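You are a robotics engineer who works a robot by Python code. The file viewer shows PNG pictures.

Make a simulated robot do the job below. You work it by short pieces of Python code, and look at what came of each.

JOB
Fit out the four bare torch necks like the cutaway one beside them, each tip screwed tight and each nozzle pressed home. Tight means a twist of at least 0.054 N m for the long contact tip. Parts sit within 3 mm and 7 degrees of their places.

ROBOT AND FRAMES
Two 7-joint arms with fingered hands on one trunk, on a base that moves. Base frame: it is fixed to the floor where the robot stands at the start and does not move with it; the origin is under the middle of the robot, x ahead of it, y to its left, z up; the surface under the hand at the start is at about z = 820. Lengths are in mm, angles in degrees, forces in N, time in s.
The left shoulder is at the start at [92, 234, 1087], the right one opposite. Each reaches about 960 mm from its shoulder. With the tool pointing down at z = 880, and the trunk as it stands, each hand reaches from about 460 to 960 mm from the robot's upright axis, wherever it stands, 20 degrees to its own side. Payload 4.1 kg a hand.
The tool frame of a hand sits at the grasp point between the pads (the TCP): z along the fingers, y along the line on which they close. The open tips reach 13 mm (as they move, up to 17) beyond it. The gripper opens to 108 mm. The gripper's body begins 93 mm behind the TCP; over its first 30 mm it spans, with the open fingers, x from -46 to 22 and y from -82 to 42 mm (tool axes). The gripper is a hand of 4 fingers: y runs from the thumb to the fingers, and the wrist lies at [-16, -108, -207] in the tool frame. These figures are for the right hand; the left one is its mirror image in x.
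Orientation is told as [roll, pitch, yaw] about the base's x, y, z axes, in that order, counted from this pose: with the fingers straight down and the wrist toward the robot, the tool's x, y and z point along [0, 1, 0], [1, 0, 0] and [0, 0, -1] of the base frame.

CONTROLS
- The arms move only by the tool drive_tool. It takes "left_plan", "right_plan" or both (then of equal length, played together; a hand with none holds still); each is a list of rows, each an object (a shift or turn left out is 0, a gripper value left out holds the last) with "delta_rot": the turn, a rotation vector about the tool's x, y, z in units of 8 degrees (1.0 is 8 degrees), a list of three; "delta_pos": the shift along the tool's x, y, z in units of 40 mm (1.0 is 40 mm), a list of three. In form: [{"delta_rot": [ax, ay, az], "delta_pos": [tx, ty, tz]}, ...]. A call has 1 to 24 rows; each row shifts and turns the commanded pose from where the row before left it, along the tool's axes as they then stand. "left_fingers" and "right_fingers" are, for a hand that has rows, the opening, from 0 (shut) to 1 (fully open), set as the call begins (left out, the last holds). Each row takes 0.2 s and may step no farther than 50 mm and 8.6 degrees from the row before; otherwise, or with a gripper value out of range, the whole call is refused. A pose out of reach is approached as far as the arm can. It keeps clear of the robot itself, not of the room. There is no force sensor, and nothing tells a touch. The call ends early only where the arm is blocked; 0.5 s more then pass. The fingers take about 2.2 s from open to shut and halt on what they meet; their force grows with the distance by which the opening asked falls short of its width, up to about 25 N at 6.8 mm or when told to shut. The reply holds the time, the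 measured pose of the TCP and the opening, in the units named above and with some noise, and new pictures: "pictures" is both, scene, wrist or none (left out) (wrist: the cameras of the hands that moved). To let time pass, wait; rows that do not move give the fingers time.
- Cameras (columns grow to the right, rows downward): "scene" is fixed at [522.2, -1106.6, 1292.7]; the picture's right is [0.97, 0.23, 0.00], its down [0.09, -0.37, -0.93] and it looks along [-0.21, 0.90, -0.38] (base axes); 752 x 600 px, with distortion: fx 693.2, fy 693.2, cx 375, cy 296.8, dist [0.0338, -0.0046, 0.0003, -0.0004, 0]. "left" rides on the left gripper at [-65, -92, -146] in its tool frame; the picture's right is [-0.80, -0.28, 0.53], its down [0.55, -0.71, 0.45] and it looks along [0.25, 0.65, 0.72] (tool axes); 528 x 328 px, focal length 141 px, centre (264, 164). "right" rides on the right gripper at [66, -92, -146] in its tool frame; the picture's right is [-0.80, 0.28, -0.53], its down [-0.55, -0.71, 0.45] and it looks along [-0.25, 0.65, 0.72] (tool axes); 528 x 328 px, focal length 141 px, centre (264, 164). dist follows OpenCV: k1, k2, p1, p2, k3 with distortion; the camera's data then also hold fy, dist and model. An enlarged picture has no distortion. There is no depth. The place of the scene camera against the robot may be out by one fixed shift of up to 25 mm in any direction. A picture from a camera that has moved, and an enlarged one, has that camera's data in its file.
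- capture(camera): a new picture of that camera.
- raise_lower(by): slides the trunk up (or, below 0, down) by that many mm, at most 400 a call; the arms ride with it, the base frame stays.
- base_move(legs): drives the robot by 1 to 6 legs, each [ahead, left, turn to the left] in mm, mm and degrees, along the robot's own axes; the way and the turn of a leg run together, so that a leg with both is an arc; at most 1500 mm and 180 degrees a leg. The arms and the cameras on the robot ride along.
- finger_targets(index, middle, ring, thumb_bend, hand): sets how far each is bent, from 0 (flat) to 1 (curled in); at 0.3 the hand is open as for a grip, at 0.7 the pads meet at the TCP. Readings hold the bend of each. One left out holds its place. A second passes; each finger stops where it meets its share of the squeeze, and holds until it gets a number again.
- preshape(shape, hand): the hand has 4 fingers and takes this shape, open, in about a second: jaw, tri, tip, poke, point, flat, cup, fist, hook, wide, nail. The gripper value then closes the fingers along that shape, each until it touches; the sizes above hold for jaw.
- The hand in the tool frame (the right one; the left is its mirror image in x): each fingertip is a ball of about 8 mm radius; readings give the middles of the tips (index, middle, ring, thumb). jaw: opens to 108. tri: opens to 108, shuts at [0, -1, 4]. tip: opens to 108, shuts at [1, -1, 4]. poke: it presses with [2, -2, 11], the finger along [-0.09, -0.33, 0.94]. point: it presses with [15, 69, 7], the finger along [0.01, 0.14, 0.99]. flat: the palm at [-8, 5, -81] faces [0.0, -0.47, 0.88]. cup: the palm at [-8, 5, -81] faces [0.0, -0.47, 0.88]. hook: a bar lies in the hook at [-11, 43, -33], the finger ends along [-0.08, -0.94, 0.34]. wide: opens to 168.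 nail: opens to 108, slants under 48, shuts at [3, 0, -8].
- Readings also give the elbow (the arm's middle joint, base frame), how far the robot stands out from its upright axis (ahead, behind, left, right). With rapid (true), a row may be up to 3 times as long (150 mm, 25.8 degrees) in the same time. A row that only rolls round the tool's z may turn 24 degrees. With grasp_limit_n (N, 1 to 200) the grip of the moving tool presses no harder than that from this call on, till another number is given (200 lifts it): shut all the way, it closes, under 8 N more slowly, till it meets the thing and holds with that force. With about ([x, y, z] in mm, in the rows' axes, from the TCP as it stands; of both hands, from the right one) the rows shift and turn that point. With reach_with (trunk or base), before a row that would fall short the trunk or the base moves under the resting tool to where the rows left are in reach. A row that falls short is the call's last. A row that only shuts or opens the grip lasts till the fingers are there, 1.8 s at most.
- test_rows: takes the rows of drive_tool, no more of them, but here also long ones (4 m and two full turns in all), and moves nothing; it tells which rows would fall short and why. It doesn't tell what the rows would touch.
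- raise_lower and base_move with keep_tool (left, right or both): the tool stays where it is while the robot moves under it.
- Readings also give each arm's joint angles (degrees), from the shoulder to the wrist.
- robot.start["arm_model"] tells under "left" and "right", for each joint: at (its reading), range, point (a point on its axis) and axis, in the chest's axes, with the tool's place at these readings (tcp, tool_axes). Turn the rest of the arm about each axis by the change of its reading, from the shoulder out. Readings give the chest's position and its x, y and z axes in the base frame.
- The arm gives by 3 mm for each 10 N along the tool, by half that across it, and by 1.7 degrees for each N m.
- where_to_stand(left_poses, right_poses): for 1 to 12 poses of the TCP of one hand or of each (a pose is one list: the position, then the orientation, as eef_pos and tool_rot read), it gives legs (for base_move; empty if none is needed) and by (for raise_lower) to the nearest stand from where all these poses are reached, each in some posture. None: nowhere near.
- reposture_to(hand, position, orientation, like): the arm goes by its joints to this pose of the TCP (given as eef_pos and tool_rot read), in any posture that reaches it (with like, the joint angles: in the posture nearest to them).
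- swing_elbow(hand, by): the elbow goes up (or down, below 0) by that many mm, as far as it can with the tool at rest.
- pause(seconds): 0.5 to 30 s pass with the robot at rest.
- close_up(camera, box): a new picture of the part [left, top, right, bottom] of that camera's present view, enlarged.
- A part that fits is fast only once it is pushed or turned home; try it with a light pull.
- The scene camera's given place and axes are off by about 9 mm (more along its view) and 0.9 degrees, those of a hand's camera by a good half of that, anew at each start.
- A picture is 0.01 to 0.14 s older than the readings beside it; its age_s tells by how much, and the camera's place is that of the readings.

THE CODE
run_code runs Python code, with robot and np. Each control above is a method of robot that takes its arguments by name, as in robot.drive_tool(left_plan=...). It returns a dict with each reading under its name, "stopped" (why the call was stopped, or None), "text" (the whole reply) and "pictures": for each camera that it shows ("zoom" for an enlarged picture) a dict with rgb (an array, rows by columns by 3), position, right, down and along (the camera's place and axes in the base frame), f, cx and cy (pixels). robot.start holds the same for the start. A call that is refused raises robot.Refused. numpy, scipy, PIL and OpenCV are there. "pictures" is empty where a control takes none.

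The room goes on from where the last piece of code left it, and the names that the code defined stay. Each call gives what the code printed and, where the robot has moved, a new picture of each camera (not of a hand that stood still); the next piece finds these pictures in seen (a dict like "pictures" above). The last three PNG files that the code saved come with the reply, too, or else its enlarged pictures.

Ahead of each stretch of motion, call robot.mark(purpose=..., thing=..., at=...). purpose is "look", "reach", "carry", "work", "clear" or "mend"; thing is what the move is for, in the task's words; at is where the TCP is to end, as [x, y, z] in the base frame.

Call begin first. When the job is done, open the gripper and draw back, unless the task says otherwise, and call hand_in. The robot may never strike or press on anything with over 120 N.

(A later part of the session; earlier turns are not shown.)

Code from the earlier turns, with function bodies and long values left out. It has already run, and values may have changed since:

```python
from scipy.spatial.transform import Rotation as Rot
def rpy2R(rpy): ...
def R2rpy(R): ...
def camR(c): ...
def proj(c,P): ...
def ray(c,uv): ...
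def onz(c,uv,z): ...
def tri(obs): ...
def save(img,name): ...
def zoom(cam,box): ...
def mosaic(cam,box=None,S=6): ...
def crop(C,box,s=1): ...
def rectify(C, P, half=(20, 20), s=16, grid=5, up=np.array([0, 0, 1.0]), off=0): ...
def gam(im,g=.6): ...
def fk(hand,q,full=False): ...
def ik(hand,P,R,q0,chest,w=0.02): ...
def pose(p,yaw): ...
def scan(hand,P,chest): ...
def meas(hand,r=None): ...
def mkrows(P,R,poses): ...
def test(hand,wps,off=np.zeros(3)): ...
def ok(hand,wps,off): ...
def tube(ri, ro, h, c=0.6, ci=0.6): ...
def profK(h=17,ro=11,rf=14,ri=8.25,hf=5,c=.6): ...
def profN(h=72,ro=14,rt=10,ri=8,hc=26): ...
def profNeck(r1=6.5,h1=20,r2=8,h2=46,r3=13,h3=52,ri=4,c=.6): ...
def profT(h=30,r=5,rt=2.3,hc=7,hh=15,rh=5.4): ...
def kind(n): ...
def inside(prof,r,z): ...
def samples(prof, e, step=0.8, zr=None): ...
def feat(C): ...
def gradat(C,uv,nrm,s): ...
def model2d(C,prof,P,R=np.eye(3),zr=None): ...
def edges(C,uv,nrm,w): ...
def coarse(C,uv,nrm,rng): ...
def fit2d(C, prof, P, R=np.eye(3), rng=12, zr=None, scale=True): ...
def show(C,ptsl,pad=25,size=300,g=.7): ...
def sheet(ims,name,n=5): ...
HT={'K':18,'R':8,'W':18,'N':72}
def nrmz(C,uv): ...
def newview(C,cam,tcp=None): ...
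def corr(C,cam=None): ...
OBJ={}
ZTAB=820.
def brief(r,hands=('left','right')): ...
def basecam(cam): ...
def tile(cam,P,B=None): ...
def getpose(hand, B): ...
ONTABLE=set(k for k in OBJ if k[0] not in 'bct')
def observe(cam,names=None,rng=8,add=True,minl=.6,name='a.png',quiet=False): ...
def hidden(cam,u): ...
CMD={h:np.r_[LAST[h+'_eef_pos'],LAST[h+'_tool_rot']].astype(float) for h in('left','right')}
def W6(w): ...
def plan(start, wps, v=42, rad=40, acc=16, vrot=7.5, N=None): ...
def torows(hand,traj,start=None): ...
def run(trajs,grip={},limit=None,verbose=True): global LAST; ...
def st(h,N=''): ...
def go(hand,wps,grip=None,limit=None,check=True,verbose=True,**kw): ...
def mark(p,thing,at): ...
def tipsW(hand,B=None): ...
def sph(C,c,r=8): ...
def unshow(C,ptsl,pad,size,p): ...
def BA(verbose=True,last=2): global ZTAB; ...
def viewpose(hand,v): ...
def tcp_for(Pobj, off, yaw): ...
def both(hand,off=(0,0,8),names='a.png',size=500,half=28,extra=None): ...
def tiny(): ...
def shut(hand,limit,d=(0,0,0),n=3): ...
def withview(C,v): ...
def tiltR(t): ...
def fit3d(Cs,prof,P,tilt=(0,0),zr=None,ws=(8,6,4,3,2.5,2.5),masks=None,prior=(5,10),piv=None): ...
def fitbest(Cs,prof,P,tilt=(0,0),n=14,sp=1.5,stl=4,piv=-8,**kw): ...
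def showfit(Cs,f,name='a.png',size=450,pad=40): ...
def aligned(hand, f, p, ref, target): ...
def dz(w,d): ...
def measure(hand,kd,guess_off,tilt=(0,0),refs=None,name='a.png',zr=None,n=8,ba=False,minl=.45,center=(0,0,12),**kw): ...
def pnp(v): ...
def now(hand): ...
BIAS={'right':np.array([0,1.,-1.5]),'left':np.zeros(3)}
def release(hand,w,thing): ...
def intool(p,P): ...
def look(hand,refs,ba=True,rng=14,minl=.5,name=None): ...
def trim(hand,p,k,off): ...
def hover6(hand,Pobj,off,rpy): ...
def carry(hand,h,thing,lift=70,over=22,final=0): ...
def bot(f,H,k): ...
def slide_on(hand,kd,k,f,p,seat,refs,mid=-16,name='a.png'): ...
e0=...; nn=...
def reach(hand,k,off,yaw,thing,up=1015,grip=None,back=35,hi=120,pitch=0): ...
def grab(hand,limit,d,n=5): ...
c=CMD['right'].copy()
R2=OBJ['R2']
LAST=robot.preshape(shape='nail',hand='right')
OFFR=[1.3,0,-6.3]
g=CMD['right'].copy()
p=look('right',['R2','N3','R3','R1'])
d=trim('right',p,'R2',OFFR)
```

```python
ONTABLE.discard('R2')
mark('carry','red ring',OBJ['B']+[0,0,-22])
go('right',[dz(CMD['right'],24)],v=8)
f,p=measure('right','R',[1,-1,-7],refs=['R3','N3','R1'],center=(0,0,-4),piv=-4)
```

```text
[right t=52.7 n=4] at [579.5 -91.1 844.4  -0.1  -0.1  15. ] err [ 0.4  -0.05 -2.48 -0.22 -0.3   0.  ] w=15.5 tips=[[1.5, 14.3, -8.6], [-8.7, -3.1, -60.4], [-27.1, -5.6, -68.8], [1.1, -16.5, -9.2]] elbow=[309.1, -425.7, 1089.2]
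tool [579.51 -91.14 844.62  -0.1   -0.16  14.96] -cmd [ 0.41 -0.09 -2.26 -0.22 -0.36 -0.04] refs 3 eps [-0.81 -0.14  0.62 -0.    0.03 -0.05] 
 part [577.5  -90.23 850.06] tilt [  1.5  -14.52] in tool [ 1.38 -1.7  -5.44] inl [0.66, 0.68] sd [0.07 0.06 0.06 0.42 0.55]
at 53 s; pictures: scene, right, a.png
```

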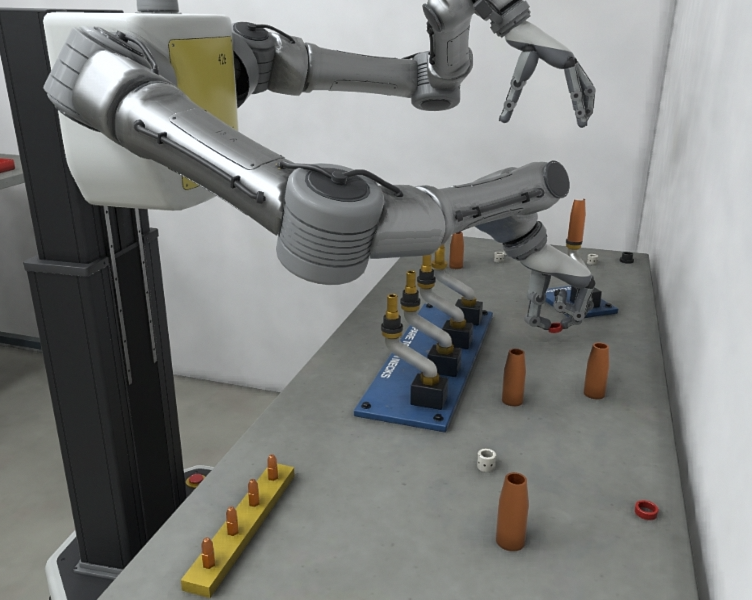

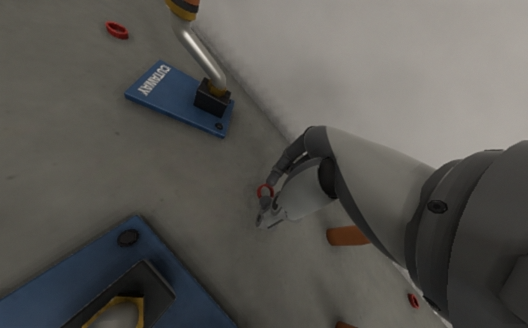

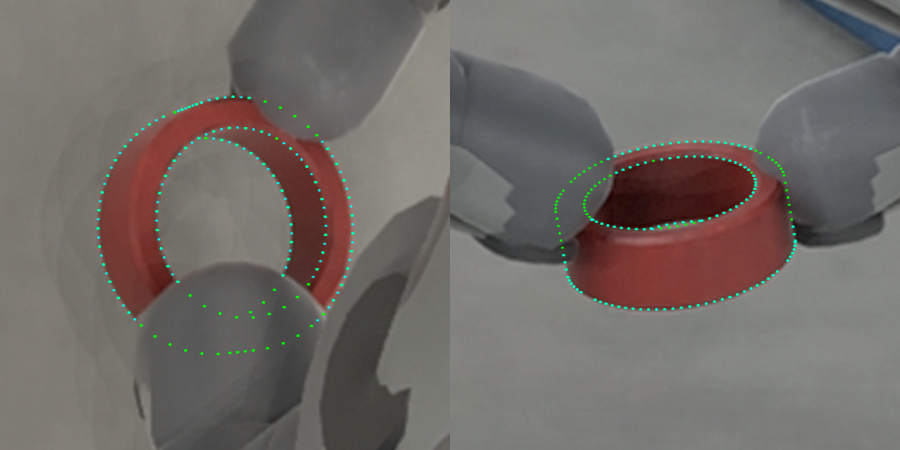

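```python
def hover_from(hand,f,p,H,k,gap,yaw):
    Rn=f['R'].T@rpy2R(p[3:]);e=R2rpy(Rn);Rn=Rot.from_euler('z',yaw-e[2],degrees=True).as_matrix()@Rn
    return hover6(hand,OBJ[k]+[0,0,H+gap],f['off'],R2rpy(Rn))
BIAS['right']=np.array([-.4,1.2,-1.9])
h=hover_from('right',f,p,8,'B',7,10);print(h)
carry('right',h,'red ring',lift=110,final=-30)
f,p=measure('right','R',f['off'],refs=['A','B','C','D','R3','W2','N4','N3'],center=(0,0,2),piv=-4,ba=True);b=bot(f,8,'B')
```

```text
[ 375.83 -236.14  982.82    2.25   14.26   10.  ]
[right t=55.5 n=12] at [ 375.9 -236.   980.5    2.1   14.1   10.1] err [ 0.07  0.14 -2.32 -0.15 -0.16  0.1 ] w=14.0 tips=[[3.4, 14.6, -7.3], [-8.7, -3.1, -60.4], [-27.1, -5.6, -68.8], [1.1, -16.5, -9.2]] elbow=[212.6, -579.8, 1187.4]
right A:0.72(3.1,2.6) B:0.59(1.9,1.4) C:0.73(1.0,0.0) D:0.90(-0.2,-0.6) R3:1.00(0.3,0.2) N3:0.89(2.0,-0.0)
tool [ 375.96 -235.2   980.93    2.25   14.12   10.09] -cmd [ 0.13  0.93 -1.89  0.   -0.13  0.09] refs 6 eps [ 0.13  0.23 -0.55  0.05  0.02  0.  ] 
 part [ 376.37 -233.56  986.14] tilt [-0.75  3.39] in tool [ 1.75 -0.6  -5.16] inl [0.66, 0.72] sd [0.06 0.06 0.05 0.35 0.49]
bottom rel. neck top [0.81 0.23 6.33]
at 56 s; pictures: scene, right, a.png
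```

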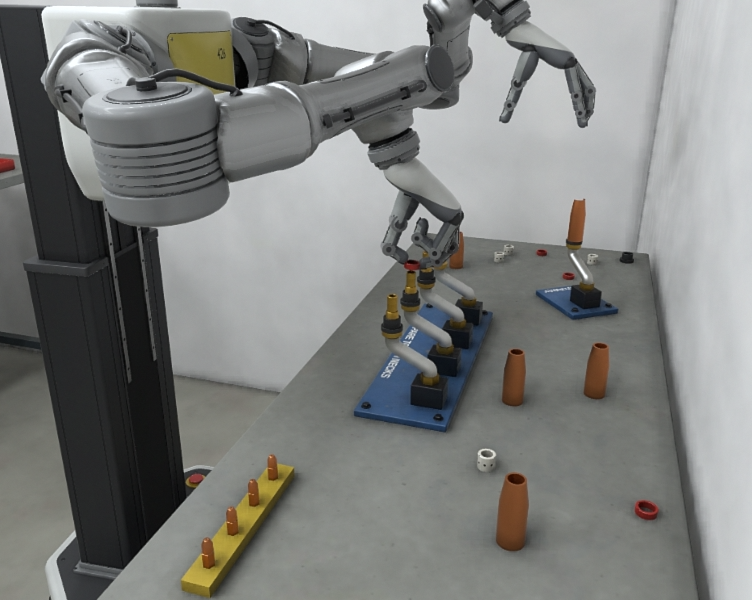

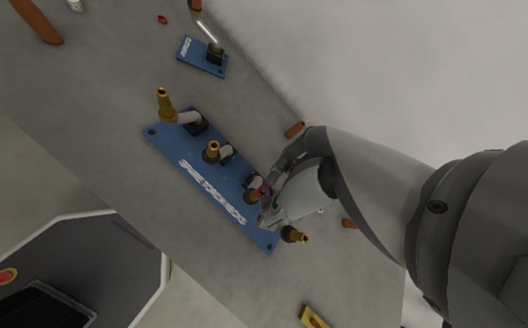

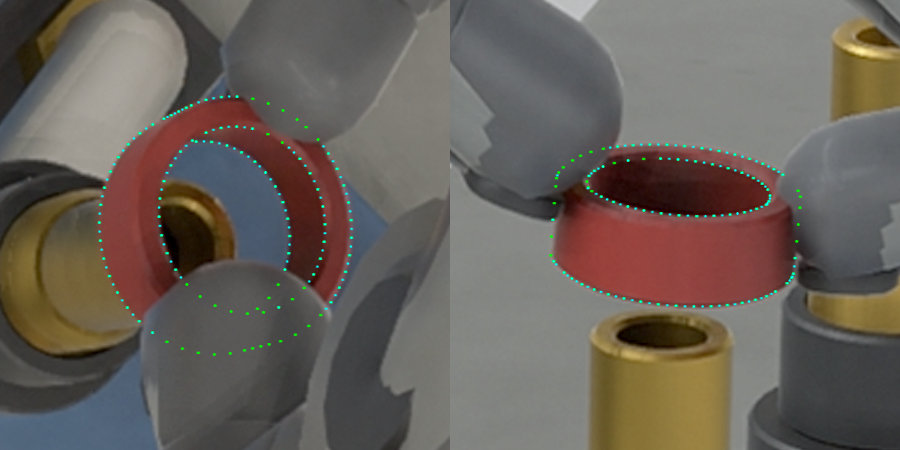

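```python
a=aligned('right',f,p,[0,0,-8],OBJ['B']+[.3,0,0])
go('right',[dz(a,2.5),dz(a,-12.5)],v=[5,9],rad=2,verbose=False)
f,p=measure('right','R',f['off'],refs=['A','C','D','R3','N3'],center=(0,0,0),piv=-4);b=bot(f,8,'B')
```

```text
tool [ 373.88 -235.69  961.45    2.12   10.58   10.03] -cmd [-1.27  0.71 -2.52 -0.28 -0.21 -0.  ] refs 5 eps [ 0.38 -0.55  0.68 -0.02 -0.02 -0.02] 
 part [ 373.83 -233.94  966.88] tilt [-0.28  0.4 ] in tool [ 1.93 -0.75 -5.31] inl [0.48, 0.66] sd [0.07 0.07 0.06 0.5  0.57]
bottom rel. neck top [ -1.32  -0.09 -12.96]
at 58 s; pictures: scene, right, a.png
```

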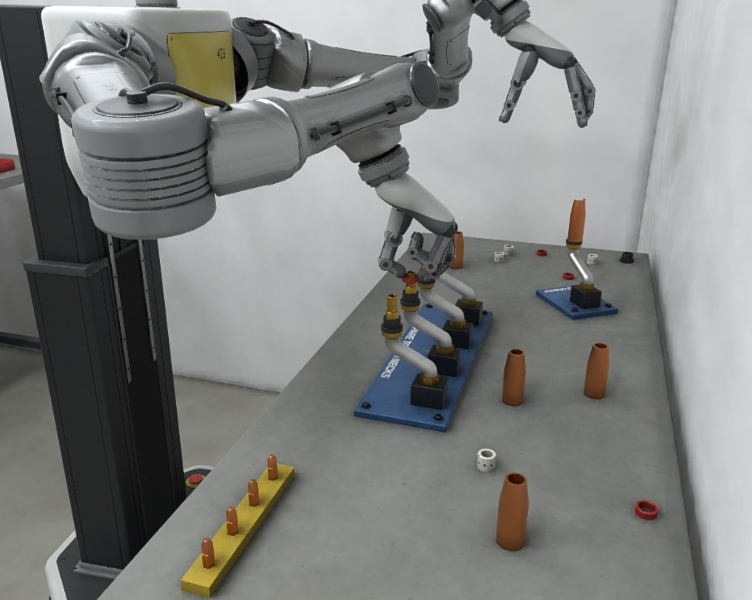

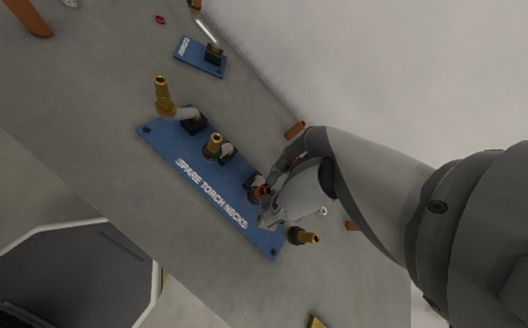

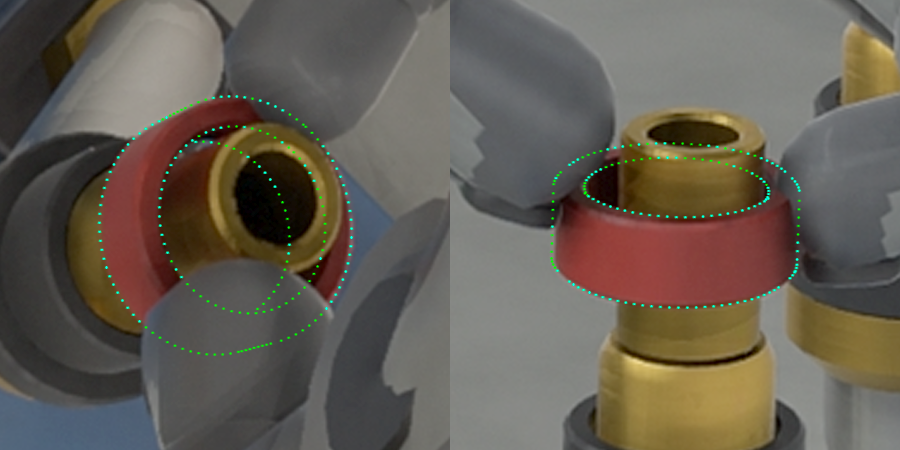

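```python
a=CMD['right'].copy();a[:3]-=b-[-.2,0,0]
go('right',[dz(a,-16),dz(a,-22)],v=[3,3],rad=1,verbose=False)
f,p=measure('right','R',f['off'],refs=['A','C','D','R3','N3'],center=(0,0,0),piv=-4,n=4);b=bot(f,8,'B')
```

```text
tool [ 375.43 -236.38  952.75    2.13   10.58   10.08] -cmd [-0.85 -0.06 -2.18 -0.27 -0.21  0.05] refs 5 eps [-0.52 -1.11  1.08 -0.08 -0.05 -0.02] 
 part [ 375.25 -234.7   958.42] tilt [3.39 0.55] in tool [ 1.89 -0.92 -5.53] inl [0.42, 0.57] sd [0.07 0.07 0.06 0.49 0.6 ]
bottom rel. neck top [  0.08  -0.33 -21.4 ]
at 59 s; pictures: scene, right, a.png
```

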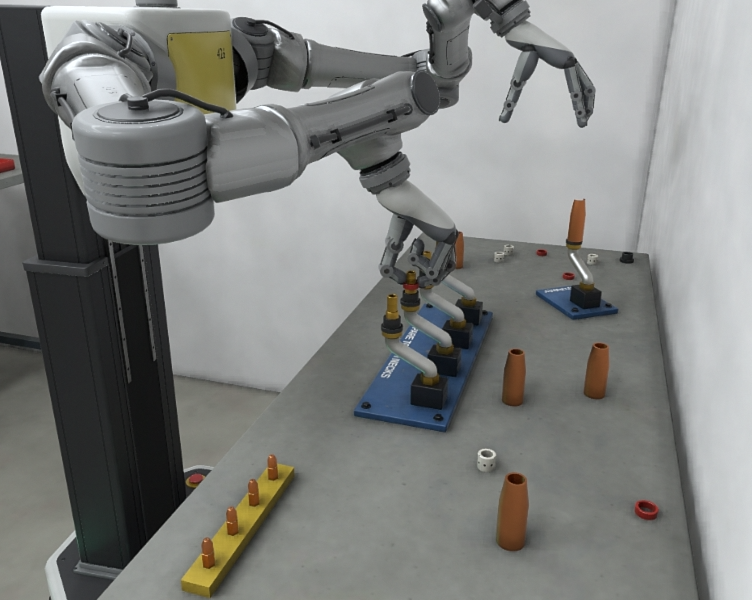

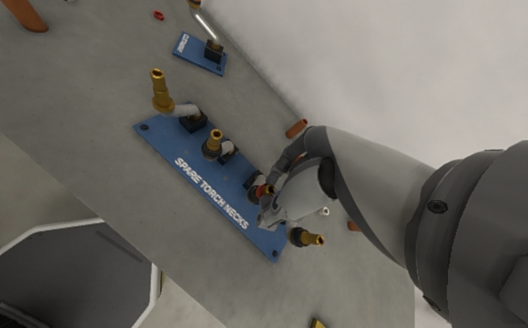

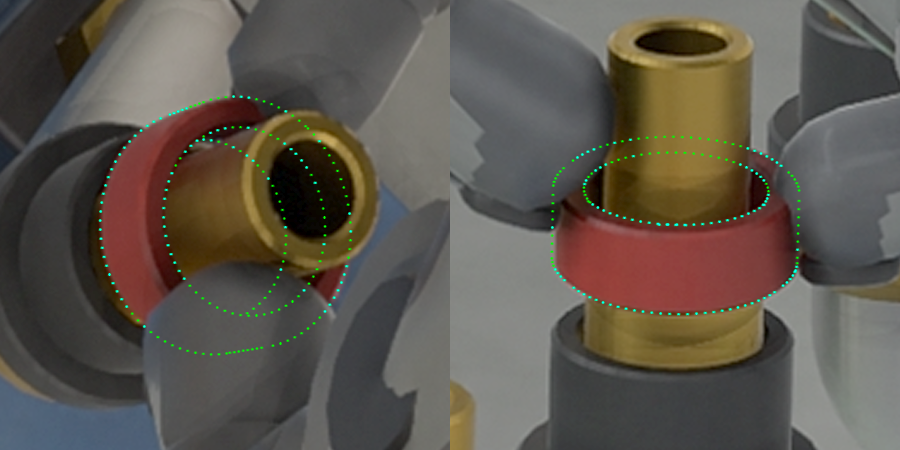

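```python
release('right',36,'red ring')
c=CMD['right'].copy();g=hover6('right',OBJ['R1'],OFFR,[0,0,-72]);g[3:]=R2rpy(rpy2R([0,0,-72])@Rot.from_euler('x',-2.5,degrees=True).as_matrix())
print(g,rpy2R(g[3:])[:,1])
mark('reach','red ring',g)
go('right',[np.r_[c[:2],1010,c[3:]],np.r_[g[0]-70,g[1]+35,950,g[3:]],dz(g,30)-[8,0,0,0,0,0]],rad=[30,70,0],v=[28,42,25])
p=look('right',['R1','N3','N2','W1','N1'])
Cs=both('right',off=(0,0,-10),half=62)
z=tile('scene',OBJ['B']-[0,0,20]);save(z['rgb'][150:450,226:526],'b.png')
```

```text
[ 663.25 -480.92  824.56    0.     -2.5   -72.  ] [ 0.31 -0.95  0.04]
[right t=64.6 n=18] at [ 654.3 -480.6  853.8   -0.2   -2.6  -71.9] err [-0.95  0.32 -0.76 -0.2  -0.1   0.1 ] w=36.3 tips=[[0.7, 25.8, -7.4], [-9.0, -3.2, -51.0], [-27.1, -7.8, -60.1], [-1.9, -27.2, -8.6]] elbow=[289.2, -485.7, 1130.3]
right R1:0.99(-2.8,7.4) W1:0.89(-2.6,11.3) N1:0.59(-4.0,7.5)
tool [ 654.78 -478.63  853.92   -0.08   -2.61  -71.99] -cmd [-0.48  2.29 -0.65 -0.08 -0.11  0.01] eps [ 0.28 -0.54  0.63 -0.08  0.06  0.03]
at 65 s; pictures: scene, right, a.png, b.png
```

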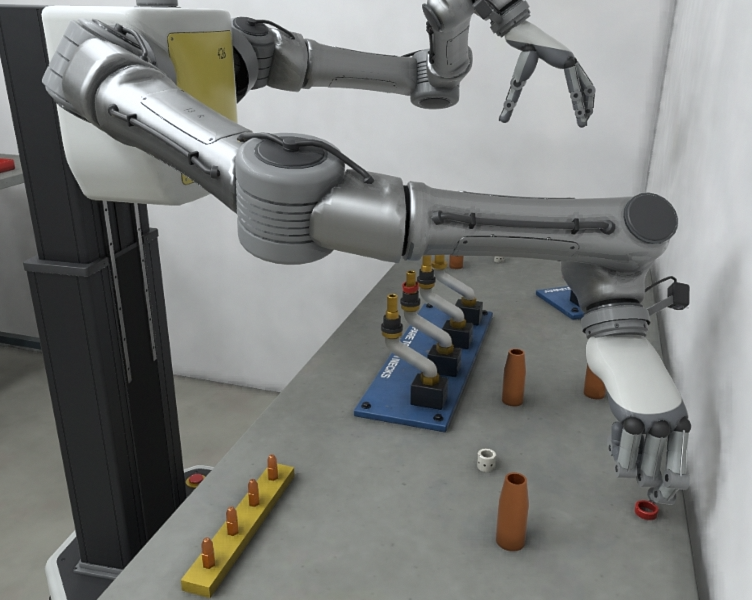

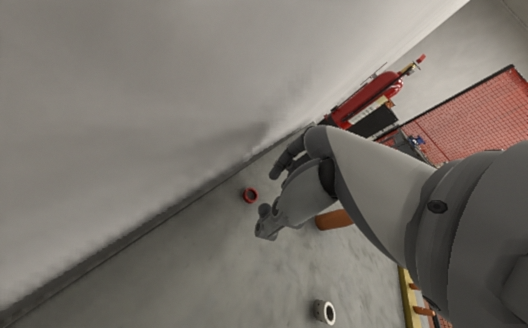

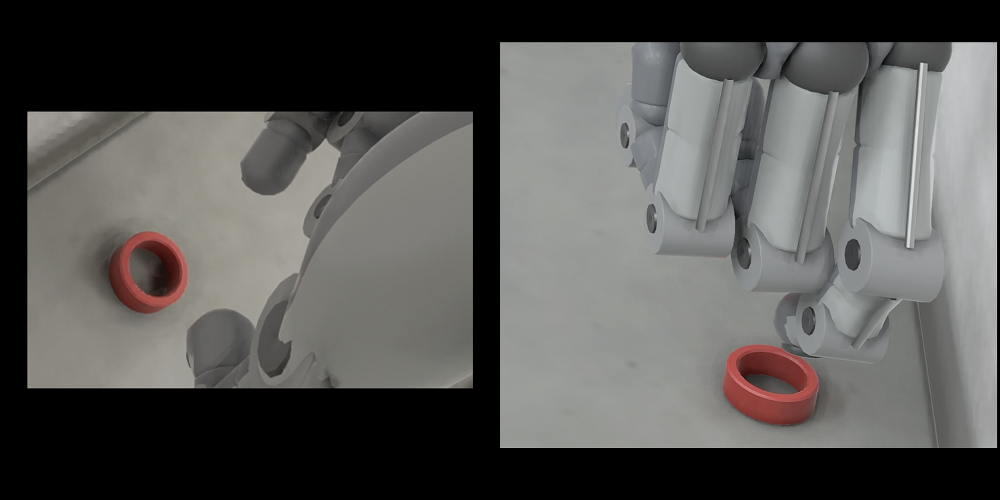

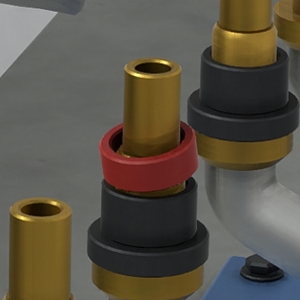

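```python
C=Cs[1];B=basecam('right');P,R=getpose('right',B);c=P+R@np.array([0,0,-10.]);u=proj(C,c);h_=62*C['f']/((c-C['position'])@C['along']);s=250/h_
def ony(C,uv,y): d=ray(C,uv);return C['position']+d*(y-C['position'][1])/d[1]
q=ony(C,(np.array([445,270])-250)/s+u,-531);print('knuckle',q,'to edge',(e0-q)@nn)
Bs=basecam('scene');z=tile('scene',B['position'],Bs);print('camera',B['position'],(e0-B['position'])@nn)
save(show(z,[sph(z,B['position'],15)],pad=120,size=400),'a.png')
Cb=tile('scene',OBJ['B']-[0,0,20],Bs)
```

```text
knuckle [ 684.08 -531.    901.29] to edge 15.387668540721211
camera [ 689.98 -362.4   997.63] 23.979779028886313
at 65 s; pictures: a.png
```

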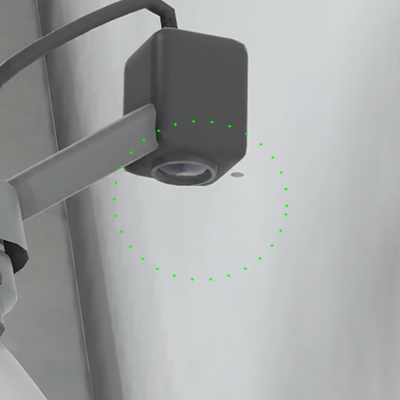

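```python
OFFR=[1.1,-.8,-6.6]
d=trim('right',p,'R1',OFFR);g=CMD['right'].copy();g[:3]+=d+[0,0,.7]
go('right',[dz(g,12),g],v=[16,7],rad=6)
p=look('right',['R1','W1','N1']);d=trim('right',p,'R1',OFFR)
Cs=both('right',off=(0,0,-8),half=40)
```

```text
R1 in tool [ 9.28  1.64 25.15] trim [  8.94  -1.18 -31.62]
[right t=65.8 n=4] at [ 664.1 -480.9  823.2    0.    -2.6  -71.9] err [-0.09  1.2  -0.44  0.   -0.1   0.1 ] w=36.3 tips=[[0.7, 25.8, -7.4], [-9.0, -3.2, -51.0], [-27.1, -7.8, -60.1], [-1.9, -27.2, -8.6]] elbow=[298.9, -465.4, 1123.0]
right R1:0.94(3.1,0.9) N1:0.36(-2.3,-0.5)X
tool [ 664.43 -480.89  823.25    0.     -2.53  -71.87] -cmd [ 0.24  1.21 -0.4   0.   -0.03  0.13] eps [ 0.33  0.13 -0.19 -0.    0.   -0.  ]
R1 in tool [ 0.6  -2.24 -5.78] trim [-0.91  1.17 -0.89]
at 66 s; pictures: scene, right, a.png
```

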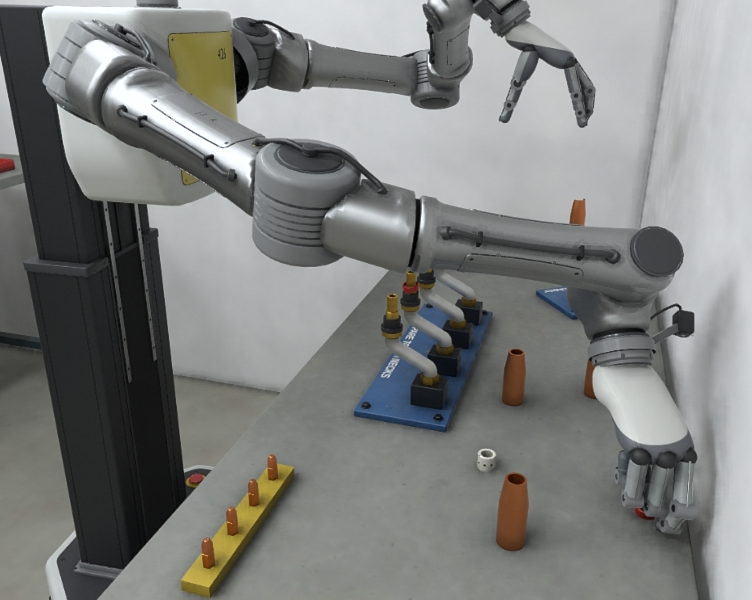

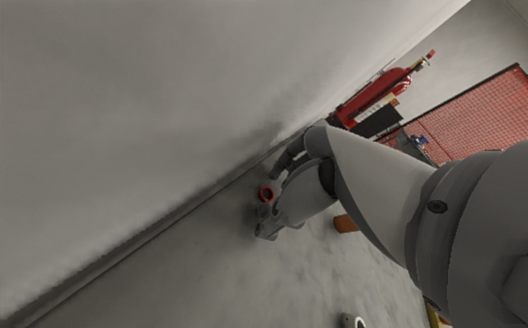

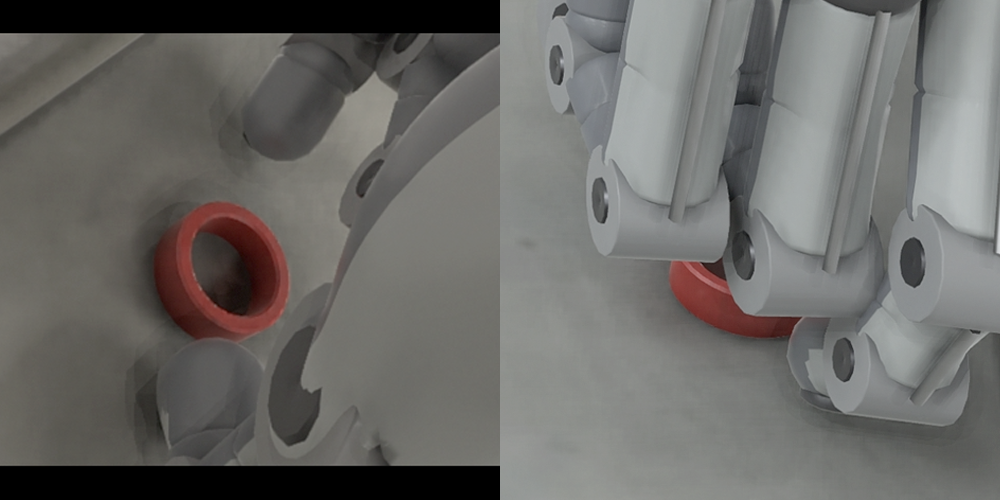

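```python
shut('right',5,d+[0,0,-.5],n=7);ONTABLE.discard('R1')
mark('carry','red ring',OBJ['A']+[0,0,-18])
c=CMD['right'].copy()
go('right',[dz(c,16),np.r_[c[:3]+[-45,10,75],0,-2.5,-35]],v=[8,25],rad=8)
f,p=measure('right','R',[1,-1,-6],refs=['W1','N1','N2','N3'],center=(0,0,-4),piv=-4,stl=7)
```

```text
[right t=67.6 n=7] at [ 662.6 -480.2  823.     0.    -2.6  -71.9] err [-0.68  0.73  0.74  0.   -0.1   0.1 ] w=16.1 tips=[[2.1, 15.2, -7.9], [-9.0, -4.4, -58.8], [-26.1, -6.9, -67.0], [1.2, -15.3, -9.1]] elbow=[299.9, -464.3, 1123.1]
[right t=70.3 n=11] at [ 617.2 -470.7  896.7    0.    -2.9  -34.9] err [-1.08  0.23 -0.56  0.   -0.4   0.1 ] w=14.0 tips=[[2.5, 15.4, -7.1], [-9.9, -3.5, -60.6], [-26.9, -5.4, -69.6], [1.2, -15.3, -9.1]] elbow=[222.3, -575.6, 1169.0]
tool [ 617.1  -471.12  895.94   -0.05   -2.97  -34.97] -cmd [-1.17 -0.19 -1.31 -0.05 -0.47  0.03] refs 2 eps [ 0.65 -0.54 -1.67  0.03 -0.13  0.08] 
 part [ 619.12 -469.66  898.69] tilt [-9.77  6.39] in tool [ 2.35  0.95 -2.7 ] inl [0.54, 0.49] sd [0.06 0.06 0.06 0.43 0.49]
at 70 s; pictures: scene, right, a.png
```

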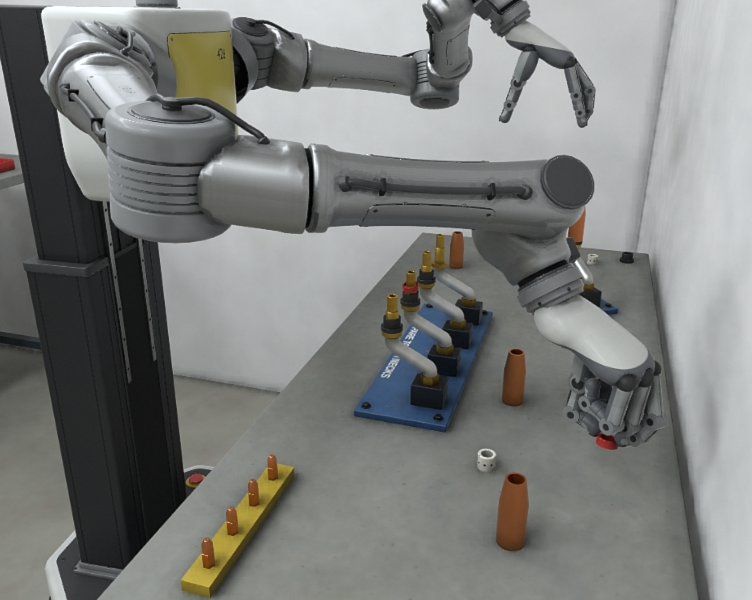

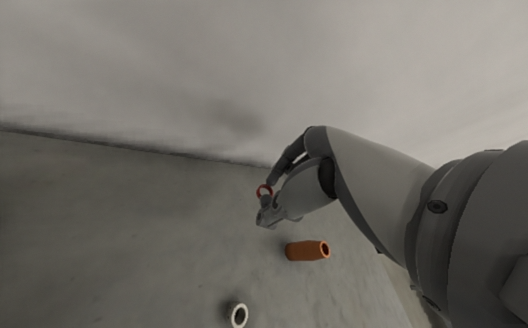

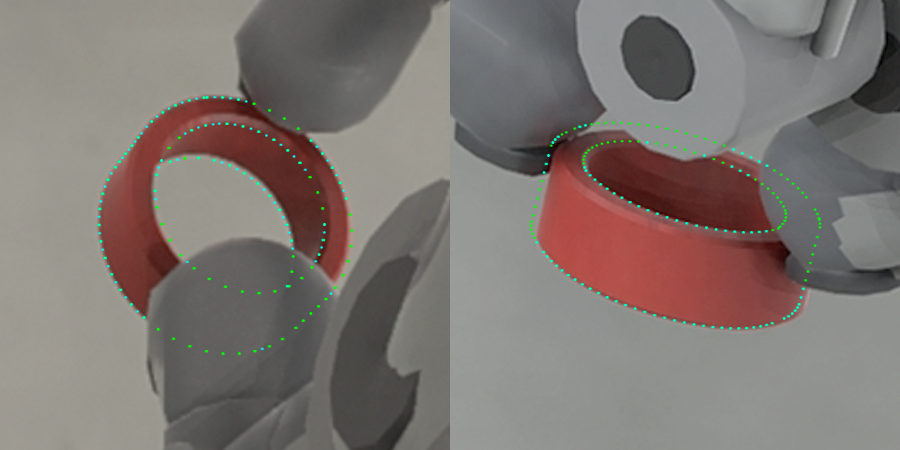

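```python
h=hover_from('right',f,p,8,'A',8,8);print(h)
c=CMD['right'].copy()
go('right',[np.r_[h[0]+70,h[1]-45,h[2]+25,h[3:]],dz(h,18),h],rad=[60,15,0],v=[34,30,12])
f,p=measure('right','R',f['off'],refs=['A','B','C','D','R3','N2','N3'],center=(0,0,4),piv=-4,ba=True,stl=6);b=bot(f,8,'A')
```

```text
[ 367.12 -325.74  986.44   11.64   -2.55    8.  ]
[right t=73.4 n=13] at [ 366.5 -324.6  984.1   11.7   -2.8    7.8] err [-0.62  1.14 -2.34  0.06 -0.25 -0.2 ] w=13.3 tips=[[1.9, 13.8, -6.5], [-9.3, -3.3, -59.3], [-27.1, -6.3, -65.6], [1.2, -15.3, -9.1]] elbow=[63.8, -655.7, 1268.2]
right A:0.55(1.0,-1.2) B:0.66(2.0,-1.1) C:0.73(2.8,-0.8) D:0.94(3.5,-0.2) R3:0.91(1.0,-0.1) N2:0.89(0.3,-0.7) N3:0.94(0.1,0.3)
tool [ 366.62 -324.5   985.     11.71   -2.69    7.83] -cmd [-0.5   1.24 -1.44  0.07 -0.14 -0.17] refs 7 eps [-0.51  0.07  0.14 -0.03 -0.03  0.01] 
 part [ 367.09 -322.14  987.61] tilt [-1.76 -0.46] in tool [ 2.75  0.91 -2.06] inl [0.65, 0.76] sd [0.06 0.07 0.04 0.33 0.42]
bottom rel. neck top [-0.13  0.28  7.91]
at 73 s; pictures: scene, right, a.png
```

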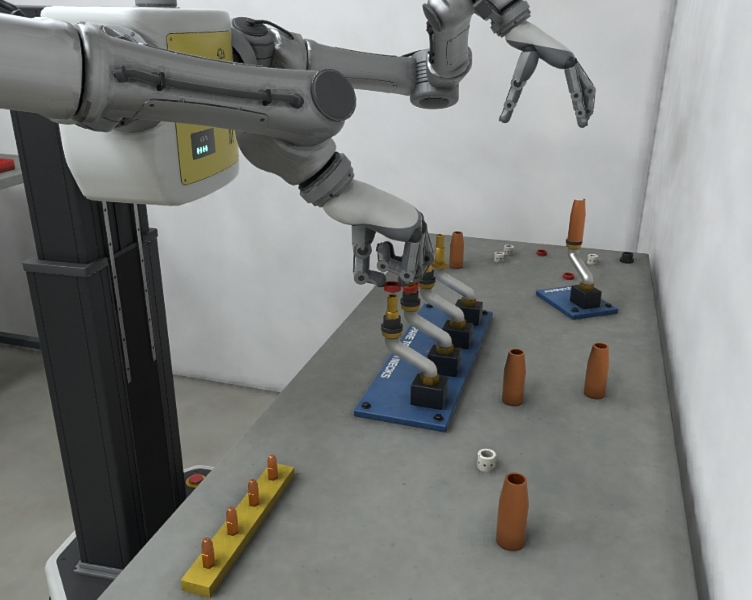

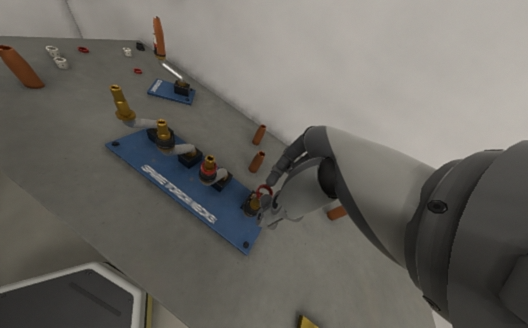

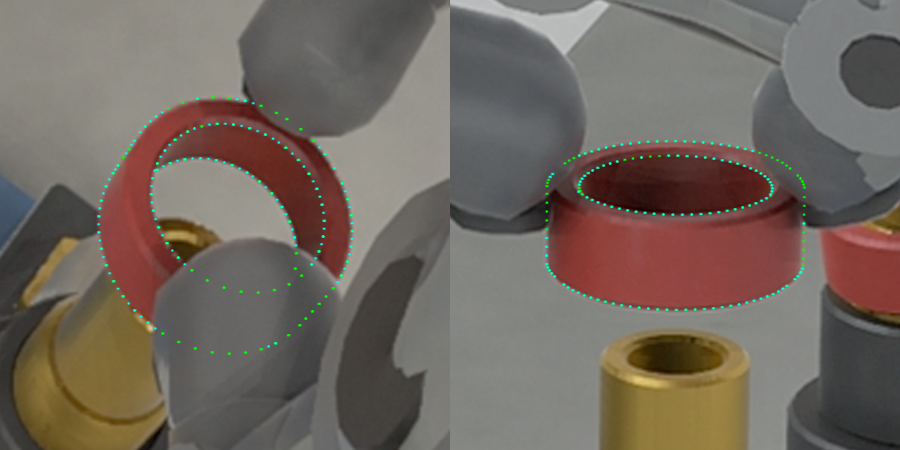

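```python
def slide_on(hand,kd,k,f,p,seat,refs,mid=-16,name='a.png',**kw):
    H=HT[kd];a=aligned(hand,f,p,[0,0,-H],OBJ[k])
    go(hand,[dz(a,2.5),dz(a,mid)],v=[5,12],rad=2,verbose=False)
    f,p=measure(hand,kd,f['off'],refs=refs,n=4,name=name,**kw);b=bot(f,H,k)
    if np.hypot(*b[:2])>2.3 or abs(b[2]-mid)>3 or np.linalg.norm(f['tilt'])>5: globals().update(f=f,p=p,b=b);raise RuntimeError('look first')
    a=CMD[hand].copy();a[:3]-=b
    go(hand,[dz(a,mid-2.5),dz(a,seat+.2)],v=[4,11 if kd=='K' else 5],rad=2,verbose=False)
    f,p=measure(hand,kd,f['off'],refs=refs,n=4,name=name,**kw);b=bot(f,H,k)
    return f,p
f,p=slide_on('right','R','A',f,p,-28,['B','C','D','R3','N2','N3'],mid=-14,center=(0,0,0),piv=-4)
```

```text
tool [ 365.8  -325.97  961.78   13.15   -2.46    7.75] -cmd [-1.49  0.22 -2.69 -0.31 -0.12 -0.17] refs 6 eps [-0.    0.94  0.54  0.04  0.02  0.03] 
 part [ 366.4  -323.57  964.35] tilt [-0.79  0.85] in tool [ 2.82  1.02 -1.94] inl [0.49, 0.55] sd [0.07 0.06 0.07 0.56 0.57]
bottom rel. neck top [ -1.01  -1.01 -15.35]
tool [ 367.46 -324.64  949.98   13.09   -2.47    7.76] -cmd [-0.85  0.54 -2.04 -0.37 -0.13 -0.16] refs 6 eps [ 0.42 -0.25  0.09  0.1   0.01  0.01] 
 part [ 367.47 -322.12  952.28] tilt [-3.61 -0.29] in tool [ 2.95  0.46 -1.65] inl [0.55, 0.52] sd [0.07 0.06 0.07 0.56 0.59]
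bottom rel. neck top [  0.23   0.04 -27.41]
at 76 s; pictures: scene, right, a.png
```

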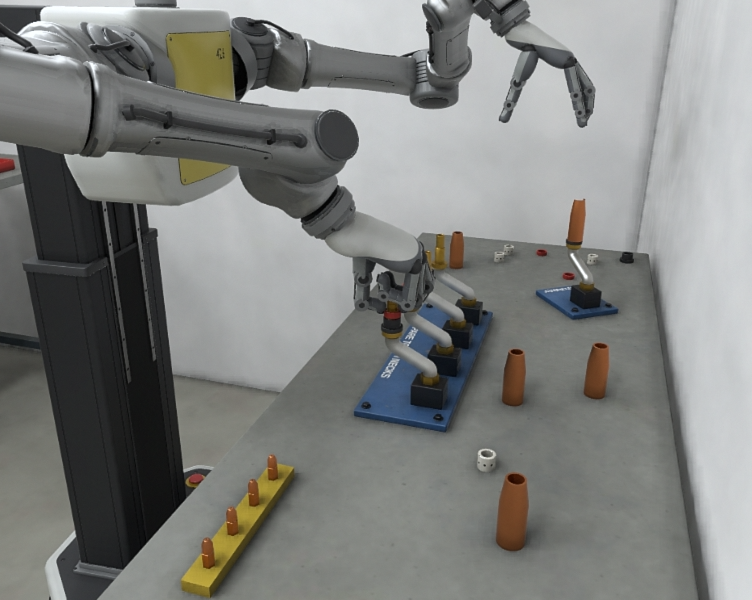

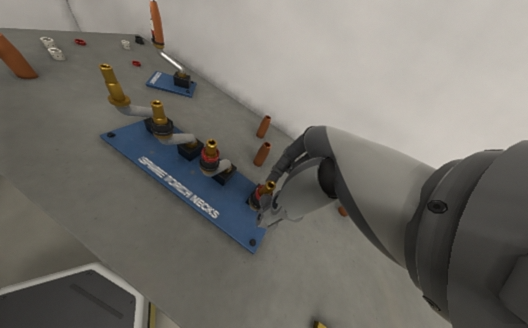

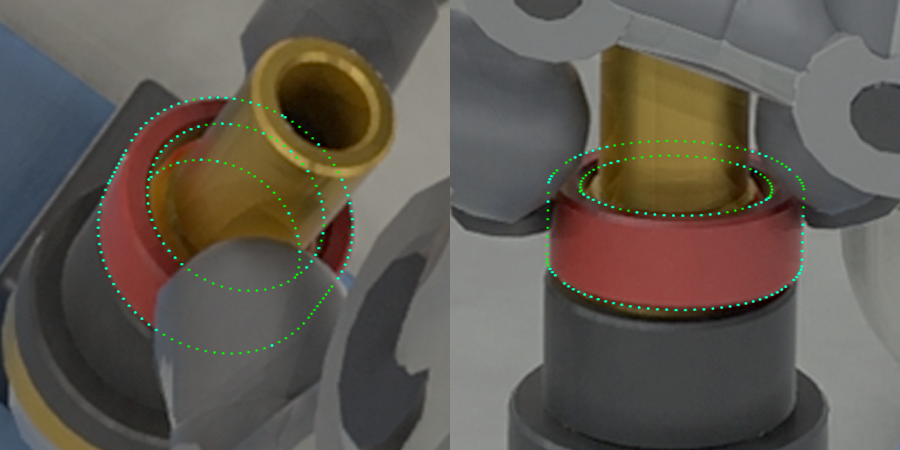

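```python
release('right',36,'red ring')
c=CMD['right'].copy()
go('right',[np.r_[c[:2],1000,c[3:]],[c[0]+55,c[1]-55,1000,0,0,12]],rad=25,v=[28,40],verbose=False)
OFFW=[-.6,-.3,-2.5];BIAS['right']=np.array([-.4,1.1,-1.6])
g=hover6('right',OBJ['W1'],OFFW,[0,0,15]);mark('reach','white gas diffuser',g)
LAST=robot.preshape(shape='tri',hand='right')
go('right',[dz(g,110)-[15,-12,0,0,0,0],dz(g,45),g],rad=[60,20,0],v=[42,34,18],grip=40/108)
p=look('right',['W1','N2','N3','N1']);d=trim('right',p,'W1',OFFW)
Cs=both('right',half=34)
```

```text
[right t=81.9 n=9] at [ 500.2 -438.5  835.8   -0.3   -0.1   14.9] err [-0.17 -0.5  -2.26 -0.3  -0.1  -0.1 ] w=40.0 tips=[[9.0, 28.5, 3.8], [-10.7, 27.9, 3.9], [-26.9, -8.3, -60.4], [-2.3, -27.4, 3.0]] elbow=[127.8, -633.6, 1167.2]
right W1:0.92(1.7,-2.2) N2:0.76(4.7,0.8) N3:0.82(3.0,-0.0) N1:0.66(-4.2,-2.3)
tool [ 500.76 -438.48  836.3    -0.36   -0.1    14.9 ] -cmd [ 0.4  -0.48 -1.76 -0.36 -0.1  -0.1 ] eps [-0.61  0.04  0.23 -0.12  0.01  0.02]
W1 in tool [ 1.21 -0.52 -2.72] trim [-0.67  1.69  0.21]
at 82 s; pictures: scene, right, a.png
```

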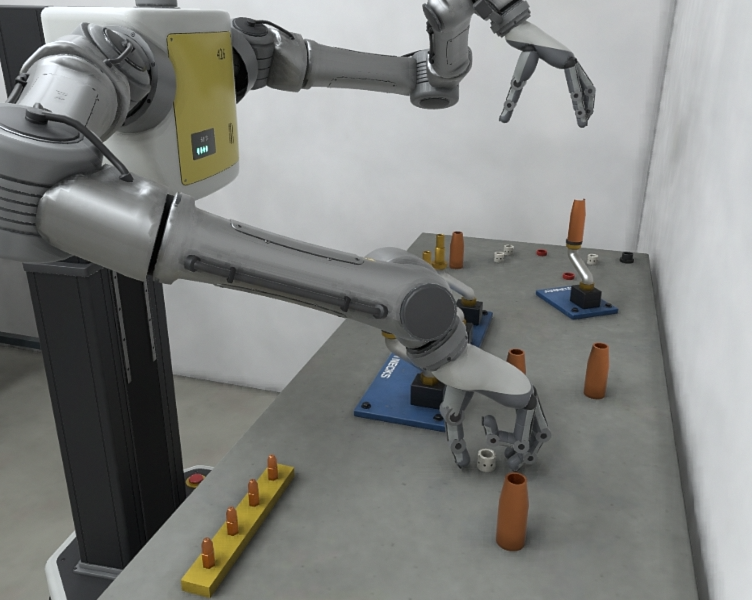

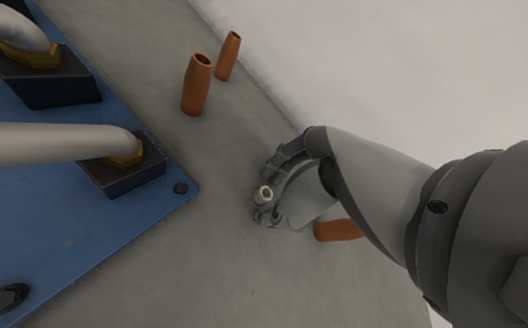

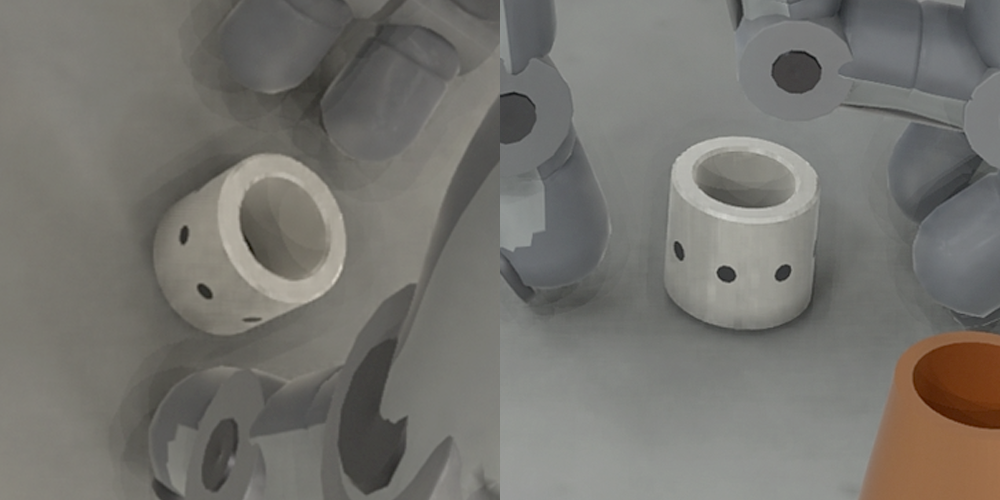

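```python
grab('right',10,d,n=6);ONTABLE.discard('W1')
h=hover6('right',OBJ['A']+[0,0,18+5],[-.6,-.3,-2.7],[0,-3.3,12])
carry('right',h,'white gas diffuser',lift=90,final=-25)
f,p=measure('right','W',[-.6,-.3,-2.7],refs=['A','B','C','D','R3','N2','N3'],ba=True);b=bot(f,18,'A')
```

```text
[right t=83.6 n=6] at [ 498.8 -436.3  835.3   -0.3   -0.1   14.9] err [-0.89  0.   -2.97 -0.3  -0.1  -0.1 ] w=12.0 tips=[[9.8, 10.8, 4.0], [-10.0, 12.9, 3.7], [-26.9, -7.9, -61.9], [0.2, -15.1, 3.1]] elbow=[128.5, -634.3, 1171.0]
[right t=86.3 n=11] at [ 366.1 -323.6  992.9    0.1   -3.6   11.9] err [-1.92 -0.63 -0.76  0.1  -0.3  -0.1 ] w=11.1 tips=[[10.6, 11.1, 5.0], [-8.6, 13.8, 3.6], [-27.1, -3.7, -70.9], [-0.9, -15.1, 2.4]] elbow=[90.0, -649.9, 1259.3]
right A:0.49(0.8,-0.9) B:0.62(-0.5,0.1) C:0.69(-0.0,0.1) D:0.89(1.4,0.6) R3:0.94(1.5,0.4) N2:0.90(-0.5,0.2) N3:0.89(-0.6,1.2)
tool [ 367.24 -323.88  992.36    0.14   -3.62   11.92] -cmd [-0.78 -0.91 -1.31  0.14 -0.32 -0.08] refs 7 eps [-0.06 -0.08  0.19 -0.02 -0.04  0.05] 
 part [ 368.06 -324.56  996.05] tilt [ 0.27 -0.92] in tool [-0.83  0.9  -3.65] inl [0.6, 0.64] sd [0.07 0.07 0.05 0.43 0.53]
bottom rel. neck top [ 1.03 -1.91  6.32]
at 86 s; pictures: scene, right, a.png
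```

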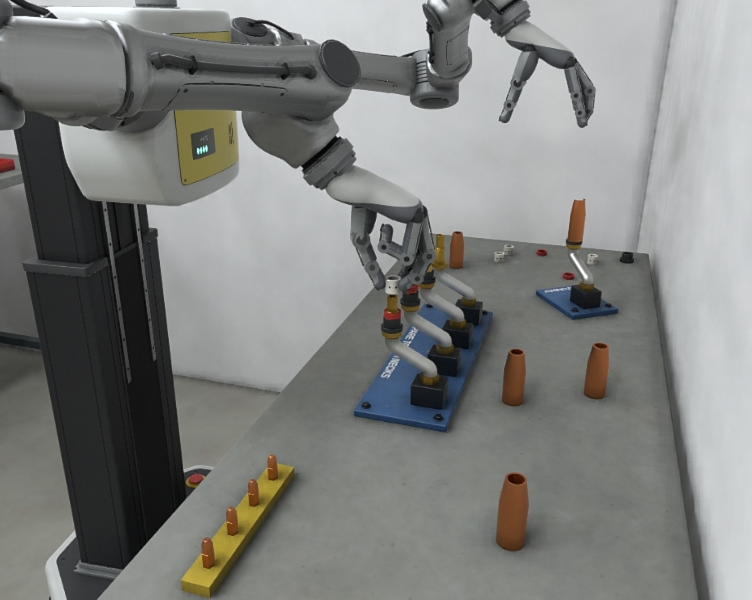

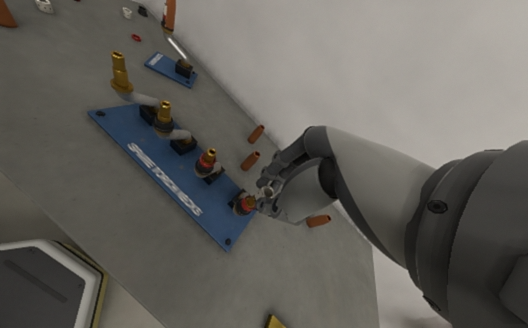

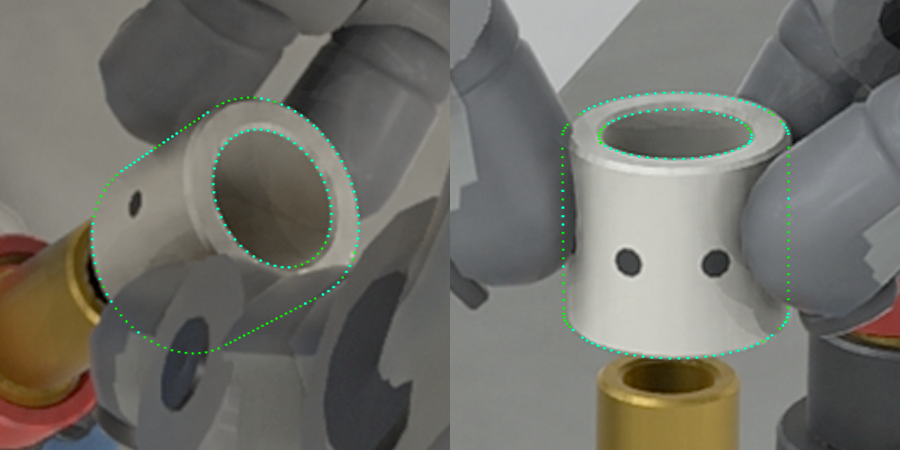

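```python
def close_fit(hand,kd,k,f,p,H,refs,gap=2.2,tol=.9,**kw):
    a=aligned(hand,f,p,[0,0,-H],OBJ[k]);go(hand,[dz(a,gap)],v=4,verbose=False)
    f,p=measure(hand,kd,f['off'],refs=refs,n=4,**kw);b=bot(f,H,k)
    if np.hypot(*b[:2])>tol:
        a=CMD[hand].copy();a[:3]-=b;go(hand,[dz(a,min(b[2],1.6))],v=3,verbose=False)
        f,p=measure(hand,kd,f['off'],refs=refs,n=4,**kw);b=bot(f,H,k)
    return f,p,b
REF=['A','B','C','D','R3','N2','N3']
f,p,b=close_fit('right','W','A',f,p,18,REF)
if np.hypot(*b[:2])<1.0:
    a=CMD['right'].copy();a[:3]-=b
    go('right',[dz(a,.5),dz(a,-3),dz(a,-19.8)],v=[2,2.5,7],rad=.5,verbose=False)
    f,p=measure('right','W',f['off'],refs=REF,n=4);b=bot(f,18,'A')
```

```text
tool [ 366.2  -321.37  987.58   -0.13   -2.71   11.97] -cmd [-1.02 -0.38 -1.98 -0.06 -0.37 -0.03] refs 6 eps [-0.82 -0.22  0.12 -0.04 -0.   -0.03] 
 part [ 367.1  -322.09  991.16] tilt [ 0.08 -0.43] in tool [-0.9   0.9  -3.54] inl [0.62, 0.76] sd [0.07 0.07 0.04 0.39 0.46]
bottom rel. neck top [-0.08  0.5   1.43]
tool [ 366.6  -321.84  967.08   -0.11   -2.68   11.95] -cmd [-0.7  -0.35 -1.24 -0.04 -0.34 -0.06] refs 7 eps [-0.23  0.21 -0.14 -0.01 -0.05  0.08] 
 part [ 367.58 -322.52  970.64] tilt [-0.21 -0.32] in tool [-0.88  0.98 -3.51] inl [0.47, 0.6] sd [0.07 0.09 0.06 0.46 0.46]
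bottom rel. neck top [  0.36  -0.03 -19.09]
at 89 s; pictures: scene, right, a.png
```

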